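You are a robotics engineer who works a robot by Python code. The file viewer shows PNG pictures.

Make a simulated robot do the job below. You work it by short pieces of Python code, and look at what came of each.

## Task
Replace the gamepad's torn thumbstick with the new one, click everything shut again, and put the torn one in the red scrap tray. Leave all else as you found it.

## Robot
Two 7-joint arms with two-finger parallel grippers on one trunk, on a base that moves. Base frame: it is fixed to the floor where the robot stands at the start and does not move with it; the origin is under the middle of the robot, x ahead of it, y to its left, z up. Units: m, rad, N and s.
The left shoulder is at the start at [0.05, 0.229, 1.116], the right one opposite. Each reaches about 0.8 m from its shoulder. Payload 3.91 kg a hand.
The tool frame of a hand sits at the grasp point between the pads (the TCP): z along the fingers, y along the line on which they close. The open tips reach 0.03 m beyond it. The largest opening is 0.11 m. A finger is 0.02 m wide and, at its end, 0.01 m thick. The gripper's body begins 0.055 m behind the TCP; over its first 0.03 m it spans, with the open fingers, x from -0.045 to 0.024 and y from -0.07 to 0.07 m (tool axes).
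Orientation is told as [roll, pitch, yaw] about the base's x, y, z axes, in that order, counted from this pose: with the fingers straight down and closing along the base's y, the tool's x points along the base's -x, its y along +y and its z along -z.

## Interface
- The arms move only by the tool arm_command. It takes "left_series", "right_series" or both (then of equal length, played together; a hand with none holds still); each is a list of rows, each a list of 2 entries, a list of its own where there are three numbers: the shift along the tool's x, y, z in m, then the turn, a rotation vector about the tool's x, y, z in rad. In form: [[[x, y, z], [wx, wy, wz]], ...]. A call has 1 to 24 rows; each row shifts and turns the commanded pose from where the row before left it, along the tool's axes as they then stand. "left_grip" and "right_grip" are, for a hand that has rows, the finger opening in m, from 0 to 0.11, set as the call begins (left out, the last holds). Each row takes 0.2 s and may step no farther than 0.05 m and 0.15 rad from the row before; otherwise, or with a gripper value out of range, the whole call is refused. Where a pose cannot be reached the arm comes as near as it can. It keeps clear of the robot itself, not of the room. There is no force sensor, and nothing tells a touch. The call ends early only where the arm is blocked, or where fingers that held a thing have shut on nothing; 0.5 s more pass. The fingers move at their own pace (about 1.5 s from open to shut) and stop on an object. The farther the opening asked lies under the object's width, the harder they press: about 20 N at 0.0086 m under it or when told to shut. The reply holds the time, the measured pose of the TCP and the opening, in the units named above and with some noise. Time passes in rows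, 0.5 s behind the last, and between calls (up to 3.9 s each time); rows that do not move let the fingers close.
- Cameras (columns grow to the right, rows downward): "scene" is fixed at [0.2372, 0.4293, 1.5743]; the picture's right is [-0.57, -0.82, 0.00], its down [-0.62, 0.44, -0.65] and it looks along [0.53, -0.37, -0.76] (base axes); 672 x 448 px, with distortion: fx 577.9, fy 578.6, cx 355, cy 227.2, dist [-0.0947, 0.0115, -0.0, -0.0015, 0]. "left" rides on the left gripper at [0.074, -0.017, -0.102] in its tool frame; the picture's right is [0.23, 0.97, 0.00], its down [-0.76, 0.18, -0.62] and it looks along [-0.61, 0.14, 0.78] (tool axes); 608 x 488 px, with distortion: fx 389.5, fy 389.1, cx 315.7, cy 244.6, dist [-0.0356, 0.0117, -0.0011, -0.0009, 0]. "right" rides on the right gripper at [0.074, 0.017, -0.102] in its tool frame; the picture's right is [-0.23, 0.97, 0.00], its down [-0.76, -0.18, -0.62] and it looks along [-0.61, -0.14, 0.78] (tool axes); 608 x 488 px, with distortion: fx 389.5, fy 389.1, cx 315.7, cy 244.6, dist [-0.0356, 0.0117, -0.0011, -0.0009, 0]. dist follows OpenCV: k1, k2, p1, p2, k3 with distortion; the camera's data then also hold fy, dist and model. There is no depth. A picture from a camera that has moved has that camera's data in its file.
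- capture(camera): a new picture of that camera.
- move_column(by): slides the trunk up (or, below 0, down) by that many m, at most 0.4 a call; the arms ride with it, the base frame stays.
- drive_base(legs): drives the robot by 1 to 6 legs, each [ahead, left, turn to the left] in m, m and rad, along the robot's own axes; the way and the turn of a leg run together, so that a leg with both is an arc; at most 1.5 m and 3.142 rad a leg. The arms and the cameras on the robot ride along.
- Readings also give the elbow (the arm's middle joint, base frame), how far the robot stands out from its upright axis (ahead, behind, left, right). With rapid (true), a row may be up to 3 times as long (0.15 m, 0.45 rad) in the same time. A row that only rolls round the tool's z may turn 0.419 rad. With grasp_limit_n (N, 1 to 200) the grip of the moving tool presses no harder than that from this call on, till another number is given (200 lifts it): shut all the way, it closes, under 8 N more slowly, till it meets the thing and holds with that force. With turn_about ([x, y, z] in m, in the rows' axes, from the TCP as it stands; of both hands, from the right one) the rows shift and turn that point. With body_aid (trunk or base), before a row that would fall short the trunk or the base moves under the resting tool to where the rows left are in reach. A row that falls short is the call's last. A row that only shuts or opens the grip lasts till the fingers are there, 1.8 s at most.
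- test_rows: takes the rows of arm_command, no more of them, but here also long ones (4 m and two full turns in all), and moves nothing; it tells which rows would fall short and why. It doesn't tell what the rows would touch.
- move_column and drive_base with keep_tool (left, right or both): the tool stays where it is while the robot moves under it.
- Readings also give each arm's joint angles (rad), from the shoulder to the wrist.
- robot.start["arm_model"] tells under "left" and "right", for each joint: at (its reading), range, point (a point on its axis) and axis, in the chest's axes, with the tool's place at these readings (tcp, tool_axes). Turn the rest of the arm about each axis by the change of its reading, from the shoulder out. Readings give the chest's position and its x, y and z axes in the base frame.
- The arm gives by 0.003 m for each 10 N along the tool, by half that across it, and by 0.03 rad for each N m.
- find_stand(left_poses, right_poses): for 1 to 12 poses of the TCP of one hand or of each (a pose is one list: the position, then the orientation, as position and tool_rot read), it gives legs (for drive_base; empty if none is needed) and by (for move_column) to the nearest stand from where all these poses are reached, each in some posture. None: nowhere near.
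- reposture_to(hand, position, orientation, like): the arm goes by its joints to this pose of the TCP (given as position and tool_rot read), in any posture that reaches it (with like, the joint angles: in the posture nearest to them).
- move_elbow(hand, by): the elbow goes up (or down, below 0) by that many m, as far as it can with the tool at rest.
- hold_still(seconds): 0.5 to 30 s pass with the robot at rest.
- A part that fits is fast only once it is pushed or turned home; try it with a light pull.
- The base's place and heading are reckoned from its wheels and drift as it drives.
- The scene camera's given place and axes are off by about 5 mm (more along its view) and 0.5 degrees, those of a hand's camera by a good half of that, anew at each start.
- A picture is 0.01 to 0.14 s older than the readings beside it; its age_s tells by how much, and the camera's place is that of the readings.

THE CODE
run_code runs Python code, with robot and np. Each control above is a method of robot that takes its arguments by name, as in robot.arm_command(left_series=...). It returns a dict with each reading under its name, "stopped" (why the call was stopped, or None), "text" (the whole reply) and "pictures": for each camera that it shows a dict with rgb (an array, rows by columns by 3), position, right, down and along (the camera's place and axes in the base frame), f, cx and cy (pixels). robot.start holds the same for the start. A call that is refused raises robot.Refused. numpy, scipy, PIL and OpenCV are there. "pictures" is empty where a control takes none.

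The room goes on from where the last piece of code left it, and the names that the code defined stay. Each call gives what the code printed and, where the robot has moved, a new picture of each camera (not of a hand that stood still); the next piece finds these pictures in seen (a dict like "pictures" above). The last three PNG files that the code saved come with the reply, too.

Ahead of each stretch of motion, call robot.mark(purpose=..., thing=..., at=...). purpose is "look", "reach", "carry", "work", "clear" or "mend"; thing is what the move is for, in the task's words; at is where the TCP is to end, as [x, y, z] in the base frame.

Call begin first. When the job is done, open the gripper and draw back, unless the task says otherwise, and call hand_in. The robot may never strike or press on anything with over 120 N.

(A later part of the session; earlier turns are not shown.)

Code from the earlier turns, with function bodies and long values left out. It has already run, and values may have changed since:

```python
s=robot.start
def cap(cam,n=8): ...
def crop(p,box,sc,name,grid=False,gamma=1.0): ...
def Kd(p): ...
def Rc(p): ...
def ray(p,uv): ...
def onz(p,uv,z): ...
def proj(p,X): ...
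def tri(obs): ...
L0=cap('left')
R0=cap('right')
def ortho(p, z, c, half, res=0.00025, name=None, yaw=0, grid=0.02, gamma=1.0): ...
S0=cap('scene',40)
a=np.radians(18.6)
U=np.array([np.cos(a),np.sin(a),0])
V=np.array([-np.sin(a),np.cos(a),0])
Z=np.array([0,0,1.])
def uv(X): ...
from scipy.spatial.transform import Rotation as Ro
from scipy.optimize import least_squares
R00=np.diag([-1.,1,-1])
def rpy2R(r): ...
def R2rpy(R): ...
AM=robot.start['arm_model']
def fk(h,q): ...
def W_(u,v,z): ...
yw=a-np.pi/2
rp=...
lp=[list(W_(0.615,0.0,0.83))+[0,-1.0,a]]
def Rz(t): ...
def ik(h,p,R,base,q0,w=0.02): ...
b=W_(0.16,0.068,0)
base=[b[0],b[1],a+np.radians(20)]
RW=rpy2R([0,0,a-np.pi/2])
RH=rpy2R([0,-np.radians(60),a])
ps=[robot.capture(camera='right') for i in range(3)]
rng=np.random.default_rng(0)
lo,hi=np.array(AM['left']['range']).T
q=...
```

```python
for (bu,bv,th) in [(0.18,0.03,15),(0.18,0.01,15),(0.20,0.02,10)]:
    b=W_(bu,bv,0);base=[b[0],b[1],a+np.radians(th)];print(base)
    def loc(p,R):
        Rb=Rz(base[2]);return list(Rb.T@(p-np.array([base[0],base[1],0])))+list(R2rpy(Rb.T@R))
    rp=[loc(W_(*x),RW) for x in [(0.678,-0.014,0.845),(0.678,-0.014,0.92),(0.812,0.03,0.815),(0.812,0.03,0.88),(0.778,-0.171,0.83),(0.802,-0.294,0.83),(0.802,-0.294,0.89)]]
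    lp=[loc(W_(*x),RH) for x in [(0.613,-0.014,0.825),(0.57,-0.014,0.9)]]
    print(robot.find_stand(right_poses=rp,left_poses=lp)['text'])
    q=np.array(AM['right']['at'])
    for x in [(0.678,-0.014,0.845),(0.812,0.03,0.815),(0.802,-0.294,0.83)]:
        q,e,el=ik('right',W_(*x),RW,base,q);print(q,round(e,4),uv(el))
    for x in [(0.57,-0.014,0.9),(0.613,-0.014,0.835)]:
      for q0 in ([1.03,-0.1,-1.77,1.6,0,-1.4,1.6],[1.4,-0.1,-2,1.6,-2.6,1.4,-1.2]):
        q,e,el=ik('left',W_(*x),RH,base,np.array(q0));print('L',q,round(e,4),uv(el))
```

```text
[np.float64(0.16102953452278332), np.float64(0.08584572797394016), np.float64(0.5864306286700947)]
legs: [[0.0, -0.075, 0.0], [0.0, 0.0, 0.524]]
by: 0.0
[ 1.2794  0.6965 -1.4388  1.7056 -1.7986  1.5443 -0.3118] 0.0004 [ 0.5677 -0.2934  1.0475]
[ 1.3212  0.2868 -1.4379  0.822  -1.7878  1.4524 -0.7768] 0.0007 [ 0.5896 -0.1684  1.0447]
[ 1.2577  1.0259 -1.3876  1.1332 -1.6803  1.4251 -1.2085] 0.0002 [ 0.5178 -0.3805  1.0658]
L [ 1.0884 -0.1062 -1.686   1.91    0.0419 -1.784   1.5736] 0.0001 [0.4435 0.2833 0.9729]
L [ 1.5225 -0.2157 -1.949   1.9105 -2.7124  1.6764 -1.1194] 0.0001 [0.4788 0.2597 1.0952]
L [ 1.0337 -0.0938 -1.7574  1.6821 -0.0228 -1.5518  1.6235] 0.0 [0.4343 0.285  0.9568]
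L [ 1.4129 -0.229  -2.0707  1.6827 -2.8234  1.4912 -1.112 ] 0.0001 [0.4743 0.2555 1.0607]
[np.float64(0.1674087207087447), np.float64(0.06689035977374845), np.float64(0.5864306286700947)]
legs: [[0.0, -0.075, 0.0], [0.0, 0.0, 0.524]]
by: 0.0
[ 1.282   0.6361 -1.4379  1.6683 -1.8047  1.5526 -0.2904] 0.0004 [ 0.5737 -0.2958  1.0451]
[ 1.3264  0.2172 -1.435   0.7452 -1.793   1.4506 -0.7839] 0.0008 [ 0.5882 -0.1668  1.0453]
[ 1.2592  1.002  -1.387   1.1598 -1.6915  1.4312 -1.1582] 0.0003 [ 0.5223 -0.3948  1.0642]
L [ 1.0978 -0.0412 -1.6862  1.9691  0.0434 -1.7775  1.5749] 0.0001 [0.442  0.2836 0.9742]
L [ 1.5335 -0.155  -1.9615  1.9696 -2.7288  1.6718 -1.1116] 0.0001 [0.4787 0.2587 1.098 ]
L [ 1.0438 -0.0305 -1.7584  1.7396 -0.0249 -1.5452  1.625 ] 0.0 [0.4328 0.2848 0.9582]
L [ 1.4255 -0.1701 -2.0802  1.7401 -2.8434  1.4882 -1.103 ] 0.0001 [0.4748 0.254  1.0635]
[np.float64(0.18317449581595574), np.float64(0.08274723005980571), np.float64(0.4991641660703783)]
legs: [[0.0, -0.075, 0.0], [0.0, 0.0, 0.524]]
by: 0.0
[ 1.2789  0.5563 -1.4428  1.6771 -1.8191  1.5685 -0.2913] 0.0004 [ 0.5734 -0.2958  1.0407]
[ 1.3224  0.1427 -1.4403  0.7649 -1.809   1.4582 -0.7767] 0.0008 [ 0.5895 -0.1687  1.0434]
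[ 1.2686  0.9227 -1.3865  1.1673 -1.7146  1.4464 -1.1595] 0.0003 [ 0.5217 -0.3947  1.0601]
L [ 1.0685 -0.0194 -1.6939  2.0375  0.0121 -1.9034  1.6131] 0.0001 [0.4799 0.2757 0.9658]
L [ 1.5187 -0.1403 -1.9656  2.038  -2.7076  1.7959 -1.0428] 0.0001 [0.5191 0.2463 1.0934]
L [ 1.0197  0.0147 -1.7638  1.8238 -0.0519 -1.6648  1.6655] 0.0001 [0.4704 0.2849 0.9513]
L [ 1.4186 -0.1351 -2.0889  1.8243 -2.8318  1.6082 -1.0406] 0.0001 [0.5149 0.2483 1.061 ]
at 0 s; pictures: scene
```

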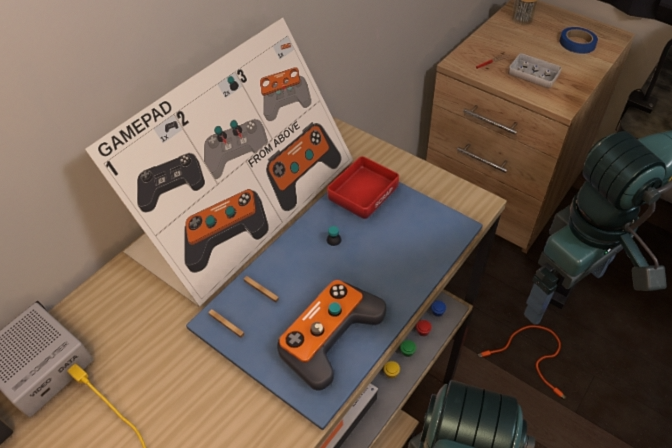

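```python
for (bu,bv,th) in [(0.18,0.03,15),(0.18,0.03,25),(0.17,0.05,30)]:
    b=W_(bu,bv,0);base=[b[0],b[1],a+np.radians(th)];print(bu,bv,th)
    for x in [(0.678,-0.014,0.845),(0.678,-0.014,0.92),(0.812,0.03,0.815),(0.812,0.03,0.88),(0.778,-0.171,0.83),(0.802,-0.294,0.83),(0.802,-0.294,0.89)]:
        print('R',x,robot.find_stand(right_poses=[loc(W_(*x),RW)])['text'].replace('\n',' '))
    for x in [(0.613,-0.014,0.825),(0.57,-0.014,0.9)]:
        print('L',x,robot.find_stand(left_poses=[loc(W_(*x),RH)])['text'].replace('\n',' '))
```

```text
0.18 0.03 15
R (0.678, -0.014, 0.845) legs: [] by: 0.0
R (0.678, -0.014, 0.92) legs: [] by: 0.0
R (0.812, 0.03, 0.815) legs: [[0.075, 0.0, 0.0]] by: -0.1
R (0.812, 0.03, 0.88) legs: [[0.075, 0.0, 0.0]] by: 0.0
R (0.778, -0.171, 0.83) legs: [] by: -0.1
R (0.802, -0.294, 0.83) legs: [[0.075, 0.0, 0.0]] by: 0.0
R (0.802, -0.294, 0.89) legs: [[0.075, 0.0, 0.0]] by: 0.0
L (0.613, -0.014, 0.825) legs: [] by: 0.0
L (0.57, -0.014, 0.9) legs: [] by: 0.0
0.18 0.03 25
R (0.678, -0.014, 0.845) legs: [] by: 0.0
R (0.678, -0.014, 0.92) legs: [] by: 0.0
R (0.812, 0.03, 0.815) legs: [[0.075, 0.0, 0.0]] by: 0.0
R (0.812, 0.03, 0.88) legs: [[0.075, 0.0, 0.0]] by: 0.0
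R (0.778, -0.171, 0.83) legs: [] by: 0.0
R (0.802, -0.294, 0.83) legs: [[0.0, -0.075, 0.0]] by: 0.0
R (0.802, -0.294, 0.89) legs: [[0.0, -0.075, 0.0]] by: 0.0
L (0.613, -0.014, 0.825) legs: [] by: 0.0
L (0.57, -0.014, 0.9) legs: [] by: 0.0
0.17 0.05 30
R (0.678, -0.014, 0.845) legs: [] by: 0.0
R (0.678, -0.014, 0.92) legs: [] by: 0.0
R (0.812, 0.03, 0.815) legs: [[0.075, 0.0, 0.0]] by: 0.0
R (0.812, 0.03, 0.88) legs: [[0.075, 0.0, 0.0]] by: 0.0
R (0.778, -0.171, 0.83) legs: [] by: 0.0
R (0.802, -0.294, 0.83) legs: [[0.075, 0.0, 0.0]] by: 0.0
R (0.802, -0.294, 0.89) legs: [[0.0, -0.075, 0.0]] by: 0.0
L (0.613, -0.014, 0.825) legs: [[0.0, -0.075, 0.0]] by: 0.0
L (0.57, -0.014, 0.9) legs: [] by: 0.0
at 0 s; pictures: scene
```

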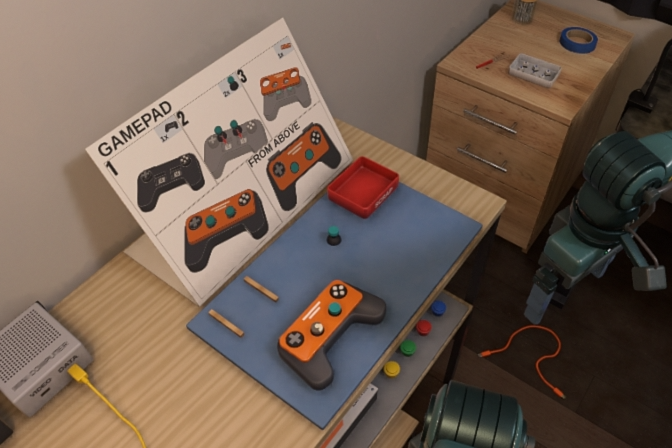

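```python
def row(p0,R0_,p1,R1):
    return [list(map(float,R0_.T@(p1-p0))),list(map(float,Ro.from_matrix(R0_.T@R1).as_rotvec()))]
for (bu,bv,th) in [(0.18,0.03,15),(0.19,0.04,20)]:
    b=W_(bu,bv,0);base=[b[0],b[1],a+np.radians(th)];print(bu,bv,th)
    p=np.array(s['right_position']);R=rpy2R(s['right_tool_rot']);rows=[]
    for x in [(0.678,-0.014,0.92),(0.678,-0.014,0.845),(0.812,0.03,0.88),(0.812,0.03,0.815),(0.778,-0.171,0.83),(0.802,-0.294,0.89),(0.802,-0.294,0.83)]:
        l=loc(W_(*x),RW);p1=np.array(l[:3]);R1=rpy2R(l[3:]);rows.append(row(p,R,p1,R1));p,R=p1,R1
    print(robot.test_rows(right_series=rows)['text'])
```

```text
0.18 0.03 15
every row is in reach
0.19 0.04 20
every row is in reach
at 0 s; pictures: scene
```

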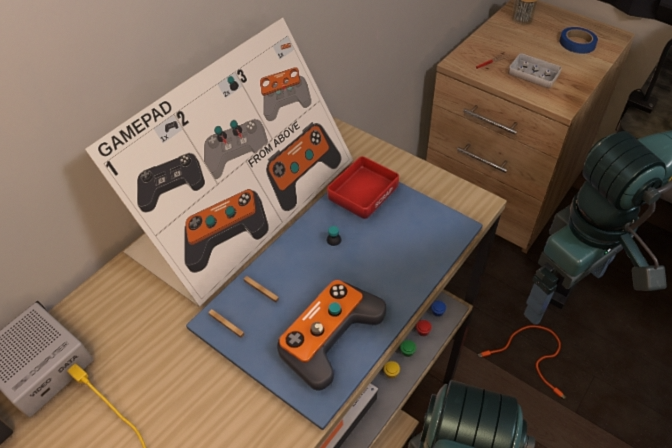

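```python
b=W_(0.183,0.033,0);th=a+np.radians(17)
M=np.array([[np.sin(th),-(1-np.cos(th))],[1-np.cos(th),np.sin(th)]])/th
v=np.linalg.solve(M,b[:2]);print(v,th)
robot.mark(purpose='reach',thing='gamepad',at=list(map(float,b+Rz(th)@np.array(s['right_position']))))
r=robot.drive_base(legs=[[float(v[0]),float(v[1]),float(th)]])
print(r['text'])
```

```text
[0.1855 0.0361] 0.6213372137099813
t: 2.4
left_position: [0.2546, 0.4951, 0.972]
left_tool_rot: [-0.001, 0.0, 0.633]
left_gripper_width: 0.1101
left_joint angles: [-0.377, 2.138, 0.389, 2.353, -1.213, 1.178, -2.215]
left_elbow: [-0.0169, 0.5578, 1.2696]
right_position: [0.513, 0.3171, 0.987]
right_tool_rot: [0.001, -0.001, 0.634]
right_gripper_width: 0.1097
right_joint angles: [1.588, 0.33, -1.403, 1.738, -1.525, 1.738, -1.728]
right_elbow: [0.63, 0.0467, 1.1257]
trunk travel left (down, up): [-0.336, 0.167]
robot x, y, heading: [0.164, 0.0877, 0.634]
stands out: [0.461, 0.295, 0.56, 0.367]
chest position: [0.1644, 0.0892, 1.1157]
chest axes: [[0.8053, 0.5929, -0.0002], [-0.5929, 0.8053, -0.0001], [0.0001, 0.0002, 1.0]]
at 2 s; pictures: scene, right, left
```

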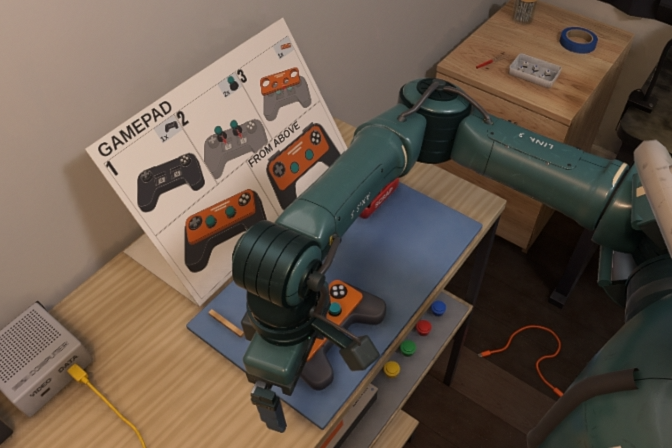

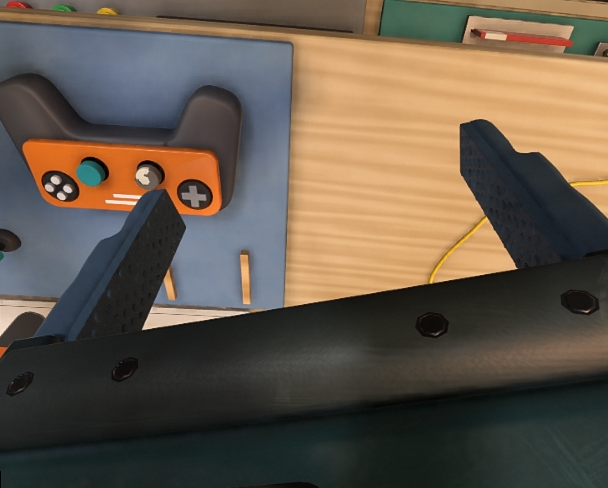

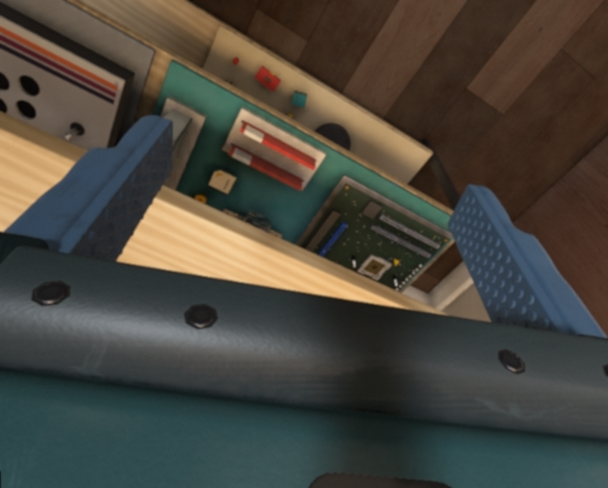

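```python
last=r
R1=cap('right',12);S1=cap('scene',8)
crop(R1,(0,60,270,320),4,'a.png',grid=10,gamma=0.7)
print(R1['position'],r['pictures']['right']['position'] if r['pictures'] else None,seen['right']['position'])
for n,a1,a2 in [('torn',(316.7,327),(147,177)),('good',(334.3,306.7),(89,174)),('dpad',(294.3,338),(194.5,194.5)),('btn',(338,290),(58,187))]:
    X,e=tri([(S0,a1),(R1,a2)]);print(n,uv(X),e)
```

```text
[0.4427 0.2866 1.0893] None [0.4427 0.2866 1.0893]
torn [ 0.6889 -0.0084  0.7851] [0.0044, 0.0044]
good [ 0.6984 -0.0667  0.7674] [0.0017, 0.0017]
dpad [0.6917 0.038  0.8087] [0.0058, 0.0058]
btn [ 0.7091 -0.0927  0.777 ] [0.0006, 0.0006]
at 2 s; pictures: a.png
```

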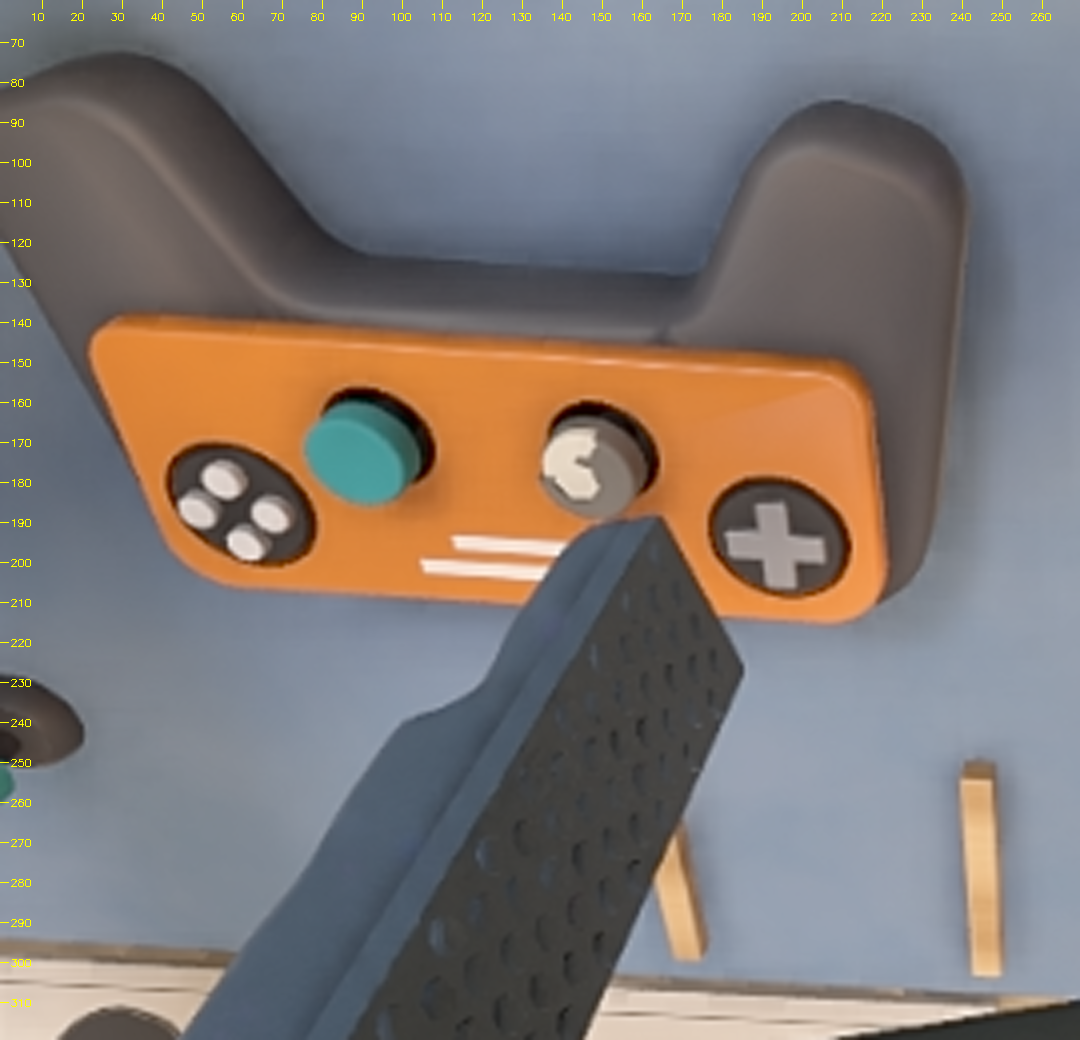

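```python
def pose(r,h): return np.array(r[h+'_position']),rpy2R(r[h+'_tool_rot'])
CT={}
for h,pp in (('right',[(s,R0),(r,R1)]),('left',[(s,L0),(r,seen['left'])])):
    ts=[];Rs=[]
    for rr,pic in pp:
        p,R=pose(rr,h);ts.append(R.T@(pic['position']-p));Rs.append(R.T@Rc(pic))
    print(ts,Rs[0],Rs[1])
    CT[h]=(np.mean(ts,0),Ro.from_matrix(np.array(Rs)).mean().as_matrix())
def toolcam(h,ct=None):
    t,R=ct or CT[h];p=dict(R0);p.update(position=t,right=R[:,0],down=R[:,1],along=R[:,2]);return p
for h in ('right','left'):
    print(proj(toolcam(h),[[0.01,-0.055,0.03],[-0.01,-0.055,0.03],[0.01,0.055,0.03],[-0.01,0.055,0.03]]))
for n,a2,z in [('torn',(147,177),0.833),('good',(89,174),0.833),('dpad',(194.5,194.5),0.821),('btn',(58,187),0.821),('matc',(293,43),0.783)]:
    print(n,uv(onz(R1,a2,z)))
print(uv(onz(S0,(322,427),0.783)))
crop(R1,(440,100,560,220),8,'a.png',grid=10,gamma=0.6)
crop(R1,(100,170,220,290),8,'b.png',grid=10,gamma=0.6)
```

```text
[array([ 0.0736,  0.0167, -0.1028]), array([ 0.0746,  0.0172, -0.1024])] [[-0.2278 -0.762  -0.6062]
 [ 0.9737 -0.1787 -0.1412]
 [-0.0007 -0.6224  0.7827]] [[-0.2272 -0.7624 -0.6059]
 [ 0.9739 -0.1785 -0.1405]
 [-0.001  -0.622   0.783 ]]
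[array([ 0.0731, -0.0175, -0.1021]), array([ 0.0732, -0.018 , -0.1023])] [[ 0.2262 -0.761  -0.6081]
 [ 0.9741  0.1777  0.14  ]
 [ 0.0015 -0.624   0.7814]] [[ 0.2274 -0.7621 -0.6062]
 [ 0.9738  0.1771  0.1426]
 [-0.0014 -0.6228  0.7824]]
[[174.5331 191.8044]
 [195.4527 231.5054]
 [460.734  130.7522]
 [460.9766 179.3077]]
[[172.0714 128.4766]
 [171.7802 177.5257]
 [459.7576 189.9977]
 [438.6212 229.9397]]
torn [0.6601 0.0175 0.833 ]
good [ 0.6608 -0.0253  0.833 ]
dpad [0.6802 0.0474 0.821 ]
btn [ 0.6815 -0.0608  0.821 ]
matc [0.5713 0.1197 0.783 ]
[0.5828 0.1084 0.783 ]
at 2 s; pictures: a.png, b.png
```

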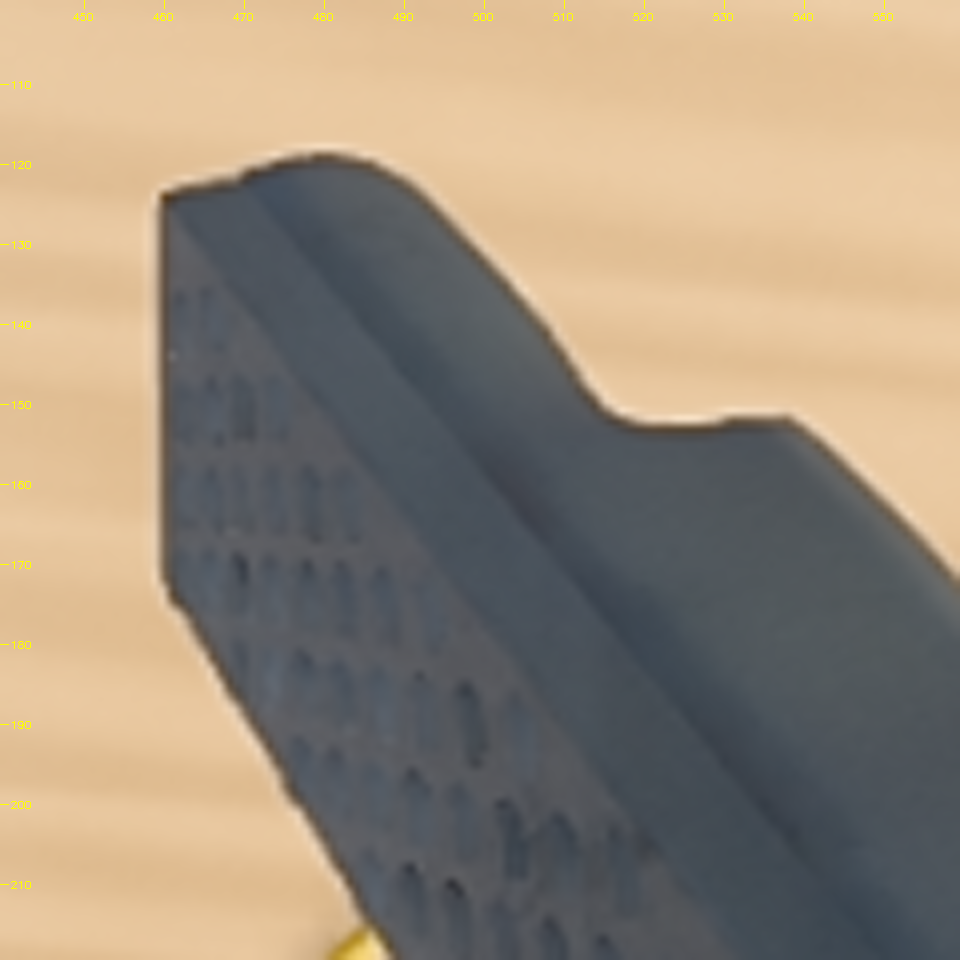

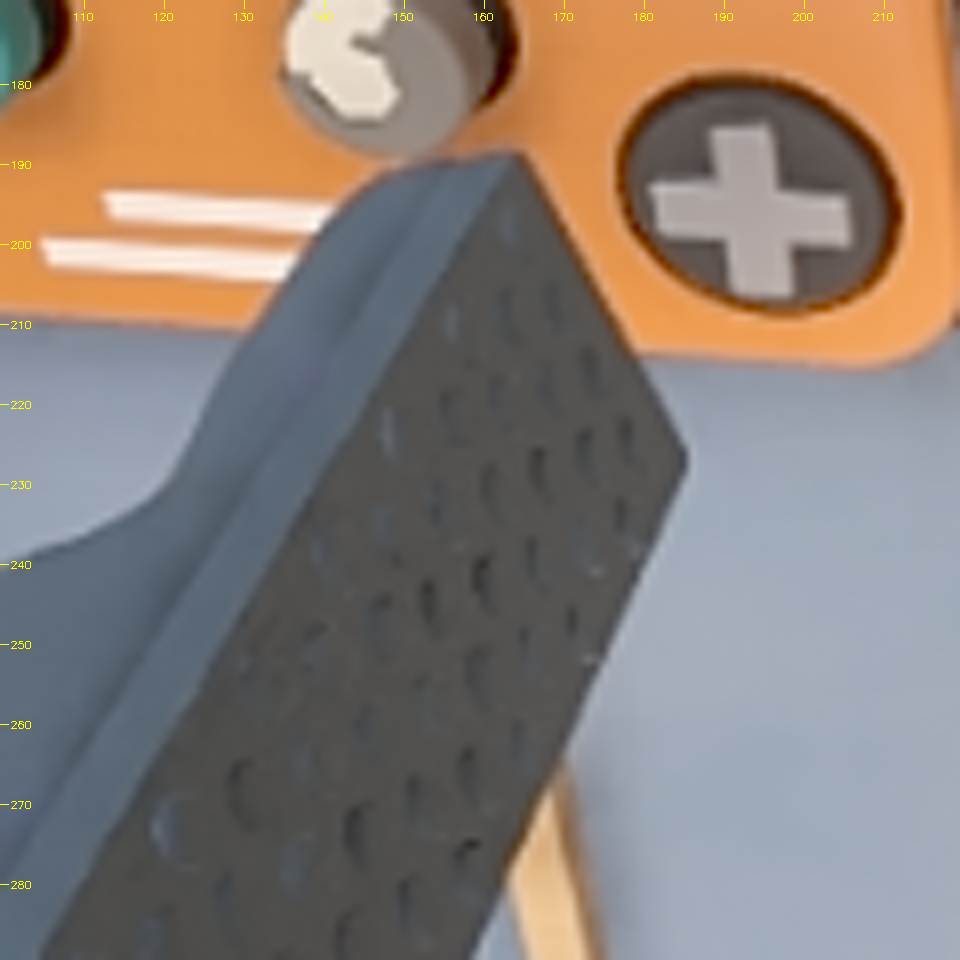

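```python
CMD={'right':[np.array([0.513,0.3171,0.9867]),rpy2R([0,0,0.634])],'left':[np.array([0.2546,0.4951,0.9727]),rpy2R([0,0,0.634])]}
LOG=[]
def path_rows(h,wps,vmax=0.04,wmax=0.14,ease=True):
    p,R=CMD[h];P=[p];RR=[R]
    for w in wps:
        P.append(np.array(w[0],float));RR.append(w[1] if len(w)>1 and w[1] is not None else RR[-1])
    out=[]
    for i in range(len(wps)):
        vm=wps[i][2] if len(wps[i])>2 else vmax
        rv=Ro.from_matrix(RR[i].T@RR[i+1]).as_rotvec()
        n=max(1,int(np.ceil(max(np.linalg.norm(P[i+1]-P[i])/vm,np.linalg.norm(rv)/wmax)-1e-6)))
        for k in range(1,n+1):
            t=k/n;out.append((P[i]+(P[i+1]-P[i])*t,RR[i]@Ro.from_rotvec(rv*t).as_matrix()))
    rows=[]
    for p1,R1_ in out:
        rows.append(row(p,R,p1,R1_));p,R=p1,R1_
    return rows,[p,R]
def rep(r,hs=('right','left')):
    print('stopped',r['stopped'],'t',r['t'],'chest z',r['chest position'][2])
    for h in hs:
        p,R=pose(r,h)
        print(h,'uvz',uv(p),'err mm',np.round(uv(p-CMD[h][0])*1000,1),'rot err mrad',np.round(uv(Ro.from_matrix(R@CMD[h][1].T).as_rotvec())*1000,1),'grip',r[h+'_gripper_width'],r[h+'_joint angles'])
ZR=[[0,0,0],[0,0,0]]
def go(h,wps,grip=None,pre=0,post=0,vmax=0.04,**kw):
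    global last
    rows,end=path_rows(h,wps,vmax) if wps else ([ZR],CMD[h])
    rows=[ZR]*pre+rows+[ZR]*post
    args={h+'_series':rows}
    if grip is not None: args[h+'_grip']=grip
    r=robot.arm_command(**args,**kw);CMD[h]=end;last=r;LOG.append((r,{k:[x.copy() for x in v] for k,v in CMD.items()}))
    rep(r)
    if r['stopped']: print(r['text'])
    return r
def mark(purpose,thing,p): robot.mark(purpose=purpose,thing=thing,at=[float(x) for x in p])
VIEWS={}
def snap(name,h,n=10):
    p=cap(h,n);p['cmd']=[x.copy() for x in CMD[h]];p['meas']=pose(last,h);p['hand']=h;p['grip']=last[h+'_gripper_width'];p['q']=last[h+'_joint angles'];VIEWS[name]=p;return p
R1=snap('R1','right')
mark('reach','faceplate',W_(0.670,-0.006,0.845))
r=go('right',[(W_(0.670,-0.006,0.93),RW)],grip=0.08)
R2=snap('R2','right')
```

```text
stopped None t 5.6 chest z 1.1158
right uvz [ 0.6702 -0.0053  0.931 ] err mm [0.2 0.7 1. ] rot err mrad [-3.   4.   4.2] grip 0.0801 [1.464, 0.775, -1.421, 1.829, -1.623, 1.665, -0.218]
left uvz [0.3993 0.3881 0.9721] err mm [ 0.1  0.1 -0.6] rot err mrad [-1.  -0.3 -1. ] grip 0.1101 [-0.377, 2.138, 0.389, 2.353, -1.213, 1.178, -2.215]
at 6 s; pictures: scene, right
```

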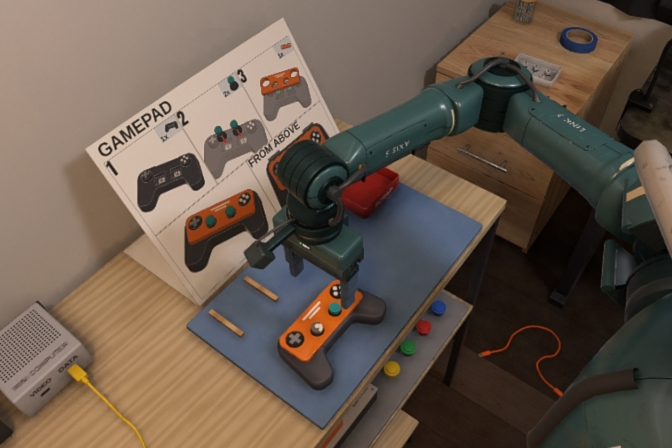

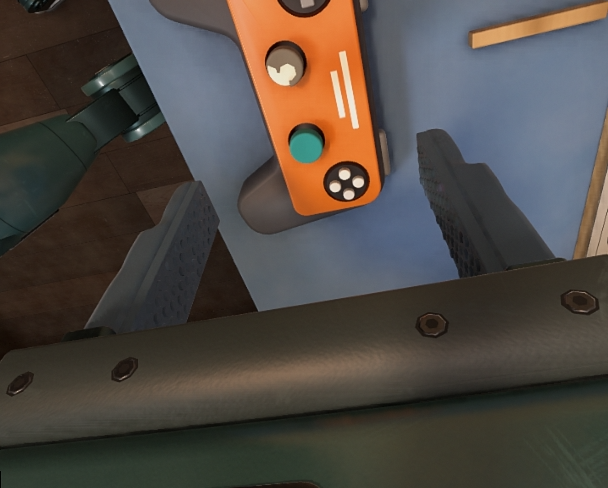

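```python
crop(R2,(220,0,440,240),5,'a.png',grid=10,gamma=0.8)
crop(R1,(15,130,175,220),8,'b.png',grid=10,gamma=0.8)
crop(R2,(160,110,460,250),4,'c.png',grid=10,gamma=0.6)
from scipy import ndimage as ni
def blobs(p,mask,minA=15,box=None):
    lab,n=ni.label(mask);out=[]
    for i in range(1,n+1):
        ys,xs=np.nonzero(lab==i)
        if len(xs)>=minA and (box is None or (box[0]<xs.mean()<box[2] and box[1]<ys.mean()<box[3])): out.append((round(xs.mean(),2),round(ys.mean(),2),len(xs)))
    return np.array(out)
for p,box in ((R1,(20,130,230,220)),(R2,(240,0,390,220))):
    im=p['rgb'];print(blobs(p,(im[...,2]>150)&(im[...,0]>170),box=box))
```

```text
[[142.23 175.35 150.  ]
 [ 54.72 179.91  47.  ]
 [ 48.67 187.65  43.  ]
 [ 66.86 188.82  44.  ]
 [ 60.65 195.95  43.  ]
 [126.55 195.9   84.  ]
 [120.84 201.98  93.  ]]
[[348.69  89.66 470.  ]
 [282.18  73.92 392.  ]
 [337.65  94.28 280.  ]
 [344.   174.26  88.  ]
 [357.95 182.27  84.  ]
 [334.6  187.05  78.  ]
 [348.38 194.58  73.  ]]
at 6 s; pictures: a.png, b.png, c.png
```

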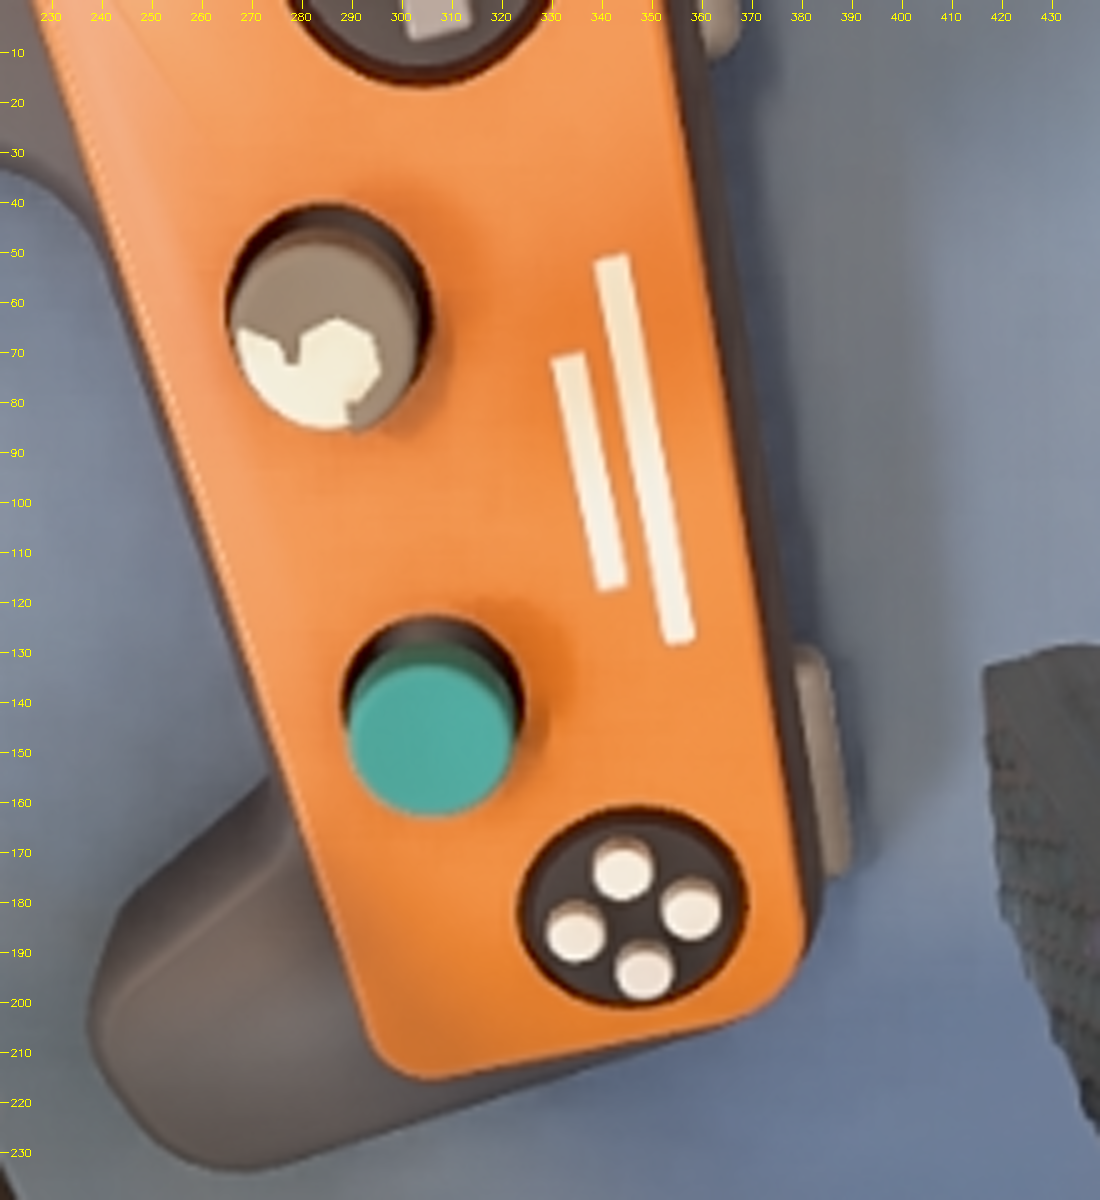

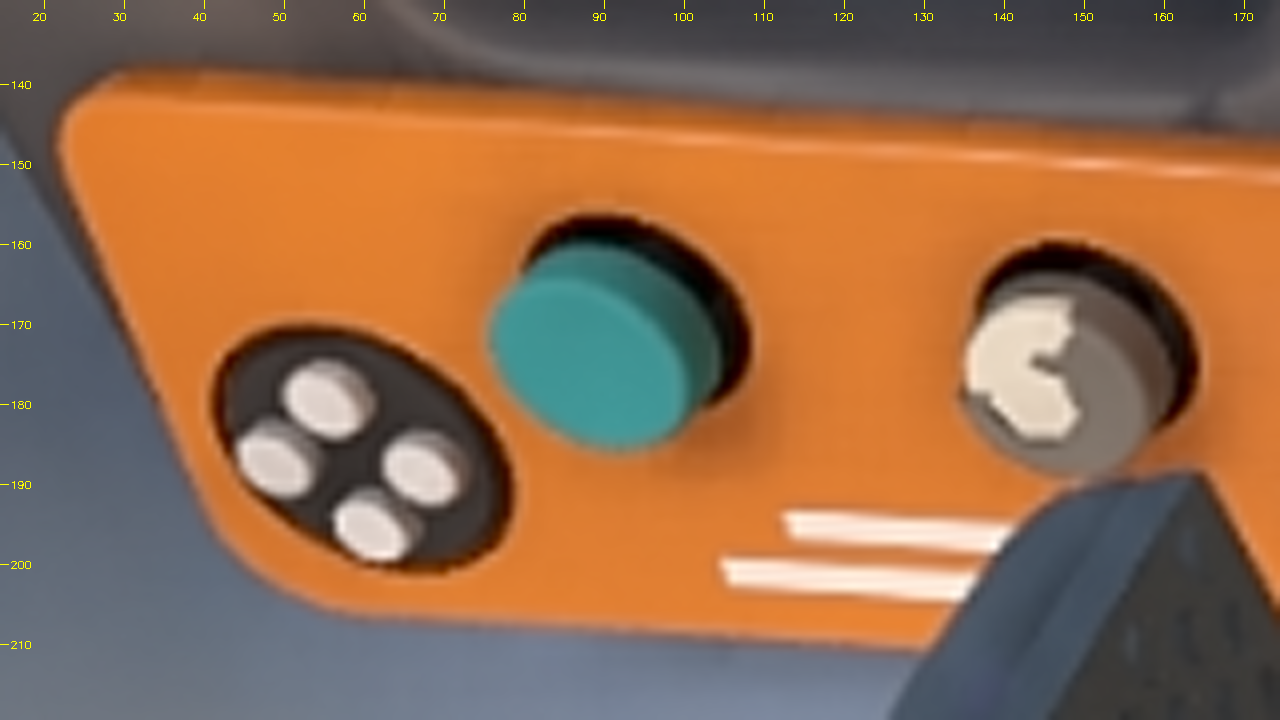

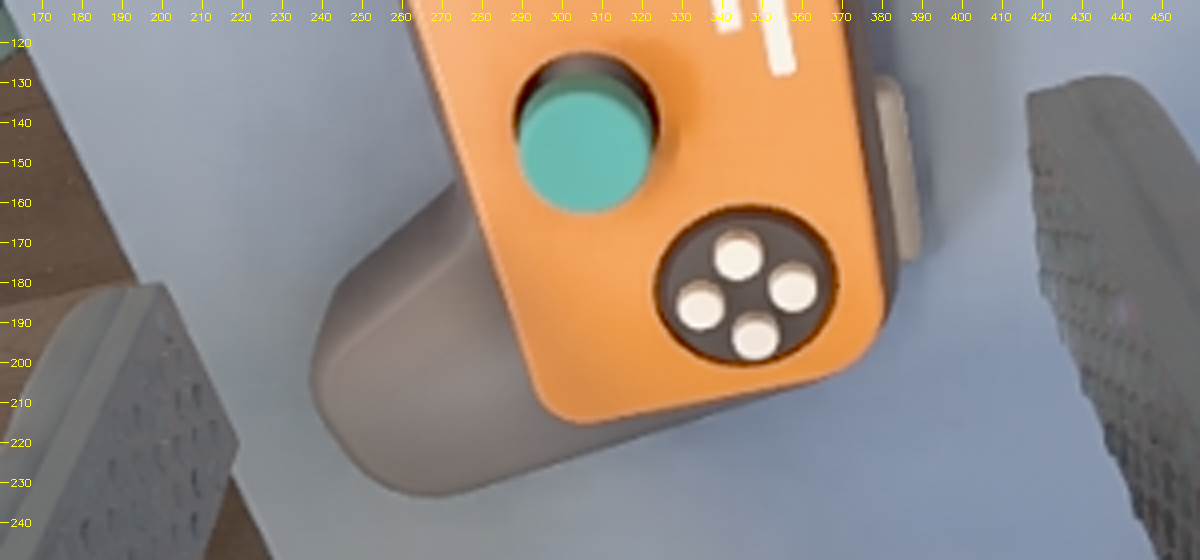

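```python
OBS={'R1':dict(bN=(54.7,179.9),bR=(48.7,187.65),bL=(66.9,188.8),bF=(60.65,195.95),lR=(105,200.9),sR=(112.7,194.9),good=(87.9,174.8),torn=(146.4,177.7),r1f=(172.5,299),r2n=(244,254),r2f=(246.3,303),matc=(293,43),dpad=(193.2,196.3)),
'R2':dict(bN=(334.6,187.05),bR=(348.4,194.6),bL=(344,174.3),bF=(357.95,182.3),lR=(355.8,127.7),sR=(342.2,117),lL=(341.6,50.8),sL=(333,70.4),good=(305.7,147.2),torn=(284.5,66.7),r1n=(472.5,41)),
'S0':dict(bN=(341.7,292),bR=(340.7,286.7),bL=(335.2,292.9),bF=(334.4,287.5),lR=(319.3,301.2),sR=(319.2,306.8),lL=(302.2,319.6),sL=(309,318.1),good=(334.3,306.5),torn=(316.6,326.8),r1n=(276.5,297.8),r1f=(244.5,276.7),r2n=(242,333.3),r2f=(209.5,310.5),matc=(322,427),dpad=(294.1,337.8))}
VIEWS['S0']=S0;S0['hand']='scene'
FOBS={'right':[((1,-1,0.1097),(164.5,188.3)),((-1,-1,0.1097),(185.8,227)),((1,1,0.1097),(459.5,123.6)),((-1,1,0.1097),(459.8,172)),((1,-1,0.08),(200,180)),((-1,-1,0.08),(219.5,220.3)),((1,1,0.08),(416,132.8)),((-1,1,0.08),(419,180.5))],'left':[]}
SAMEZ=[['lR','sR','lL','sL'],['bN','bR','bL','bF'],['good','torn'],['r1n','r1f','r2n','r2f']]
def mkcam(base_,t,R):
    p=dict(base_);p.update(position=t,right=R[:,0],down=R[:,1],along=R[:,2]);return p
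def rv(x): return Ro.from_rotvec(x).as_matrix()
def BA(verbose=True):
    global CAM,PT,CTc,TIP
    vs=list(OBS);names=sorted({n for v in vs for n in OBS[v] if sum(n in OBS[w] for w in vs)>1})
    X0=[]
    for n in names:
        v=[w for w in vs if n in OBS[w]][0];X0.append(onz(VIEWS[v],OBS[v][n],0.81))
    x0=np.r_[np.zeros(14+6*len(vs)),np.ravel(X0)]
    def unpack(x):
        ct={h:(CT[h][0]+x[6*i:6*i+3],rv(x[6*i+3:6*i+6])@CT[h][1]) for i,h in enumerate(['right','left'])}
        cams={}
        for i,v in enumerate(vs):
            d=x[14+6*i:20+6*i];p=VIEWS[v]
            if p['hand']=='scene': cams[v]=mkcam(p,p['position']+d[:3],rv(d[3:])@Rc(p))
            else:
                t,R=p['meas'];t=t+d[:3];R=rv(d[3:])@R;c=ct[p['hand']];cams[v]=mkcam(p,t+R@c[0],R@c[1]);cams[v]['tcp']=(t,R)
        return ct,cams,dict(zip(names,x[14+6*len(vs):].reshape(-1,3)))
    def f(x,det=False):
        ct,cams,P=unpack(x);res=[];D={}
        for v in vs:
            ns=[n for n in OBS[v] if n in P]
            e=proj(cams[v],[P[n] for n in ns])-np.array([OBS[v][n] for n in ns]);res.append(e.ravel()/0.4);D[v]=dict(zip(ns,np.round(np.linalg.norm(e,axis=1),1).tolist()))
        for h in FOBS:
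            if FOBS[h]:
                e=proj(toolcam(h,ct[h]),[[k[0]*(0.01+x[13]),k[1]*k[2]/2,0.03+x[12]] for k,_ in FOBS[h]])-np.array([o for _,o in FOBS[h]]);res.append(e.ravel()/0.5);D[h]=np.round(np.linalg.norm(e,axis=1),1)
        res.append(x[:12]/np.tile([.003]*3+[.005]*3,2));res.append(x[12:14]/[0.0007,0.0004])
        for i,v in enumerate(vs):
            res.append(x[14+6*i:20+6*i]/(np.array([.01]*3+[.012]*3) if VIEWS[v]['hand']=='scene' else np.array([.0005]*3+[.001]*3)))
        for g in SAMEZ:
            zs=np.array([P[n][2] for n in g if n in P]);res.append((zs-zs.mean())/0.0002)
        return D if det else np.concatenate(res)
    sol=least_squares(f,x0,x_scale=0.001,loss='soft_l1',f_scale=2)
    CTc,CAM,PT=unpack(sol.x);TIP=0.03+sol.x[12]
    sd=np.sqrt(np.diag(np.linalg.inv(sol.jac.T@sol.jac)))
    if verbose:
        print('cost',sol.cost,'mount',sol.x[:14]*1000)
        for i,v in enumerate(vs): print(v,np.round(sol.x[14+6*i:20+6*i]*1000,1))
        for n,sdv in zip(names,sd[14+6*len(vs):].reshape(-1,3)): print(n,uv(PT[n]),np.round(sdv*1000,1))
        for k,v in f(sol.x,True).items(): print(k,v)
BA()
```

```text
cost 11.82654972646722 mount [-4.9777  1.8428  3.2665  2.0818  1.1183  3.4062 -0.     -0.      0.      0.     -0.     -0.     -0.1948 -0.5013]
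R1 [-0.1 -0.2  0.  -0.1 -0.  -0.4]
R2 [0.1 0.2 0.  0.1 0.  0.2]
S0 [ 0.8 -1.4 -7.5  5.5  8.8  8.4]
bF [ 0.6866 -0.052   0.829 ] [0.7 0.8 1.7]
bL [ 0.6796 -0.045   0.8291] [0.7 0.8 1.7]
bN [ 0.6726 -0.0521  0.829 ] [0.6 0.8 1.7]
bR [ 0.6797 -0.059   0.829 ] [0.7 0.8 1.7]
dpad [0.6792 0.0514 0.8292] [2.5 0.7 4. ]
good [ 0.6629 -0.0217  0.8344] [0.6 0.7 1.5]
lL [0.6907 0.0193 0.8256] [0.6 0.5 1.7]
lR [ 0.6909 -0.0204  0.8257] [0.7 0.7 1.7]
matc [0.5718 0.1226 0.8004] [1.  0.5 4.7]
r1f [0.8293 0.004  0.7989] [2.4 0.8 3.2]
r1n [0.7608 0.0027 0.799 ] [1.5 0.6 3.2]
r2f [0.8289 0.0829 0.7989] [2.3 0.8 3.2]
r2n [0.7601 0.0827 0.799 ] [1.8 0.7 3.2]
sL [0.6848 0.0114 0.8256] [0.6 0.6 1.7]
sR [ 0.6848 -0.0129  0.8257] [0.6 0.6 1.7]
torn [0.6628 0.0204 0.8342] [0.5 0.5 1.5]
R1 {'bN': 0.2, 'bR': 0.1, 'bL': 0.1, 'bF': 0.0, 'lR': 0.0, 'sR': 0.1, 'good': 0.5, 'torn': 0.3, 'r1f': 0.2, 'r2n': 0.3, 'r2f': 0.2, 'matc': 0.1, 'dpad': 0.1}
R2 {'bN': 0.1, 'bR': 0.1, 'bL': 0.0, 'bF': 0.0, 'lR': 0.0, 'sR': 0.1, 'lL': 0.1, 'sL': 0.1, 'good': 0.4, 'torn': 0.2, 'r1n': 0.0}
S0 {'bN': 0.1, 'bR': 0.0, 'bL': 0.1, 'bF': 0.0, 'lR': 0.0, 'sR': 0.2, 'lL': 0.4, 'sL': 0.3, 'good': 0.5, 'torn': 0.2, 'r1n': 0.0, 'r1f': 0.3, 'r2n': 0.4, 'r2f': 0.4, 'matc': 0.2, 'dpad': 0.2}
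right [0.3 0.3 0.3 0.2 0.4 0.1 0.4 0.6]
at 6 s; pictures: none, as the robot has not moved
```

```python
c0=W_(0.67,0,0)
ortho(CAM['R2'],0.8257,c0,0.1,0.0002,'a.png',yaw=a,grid=0.01,gamma=0.8)
ortho(CAM['R1'],0.818,c0,0.1,0.0002,'b.png',yaw=a,grid=0.01,gamma=0.7)
ortho(CAM['S0'],0.818,c0,0.1,0.0002,'c.png',yaw=a,grid=0.01,gamma=0.7);
```

```text
at 6 s; pictures: a.png, b.png, c.png
```

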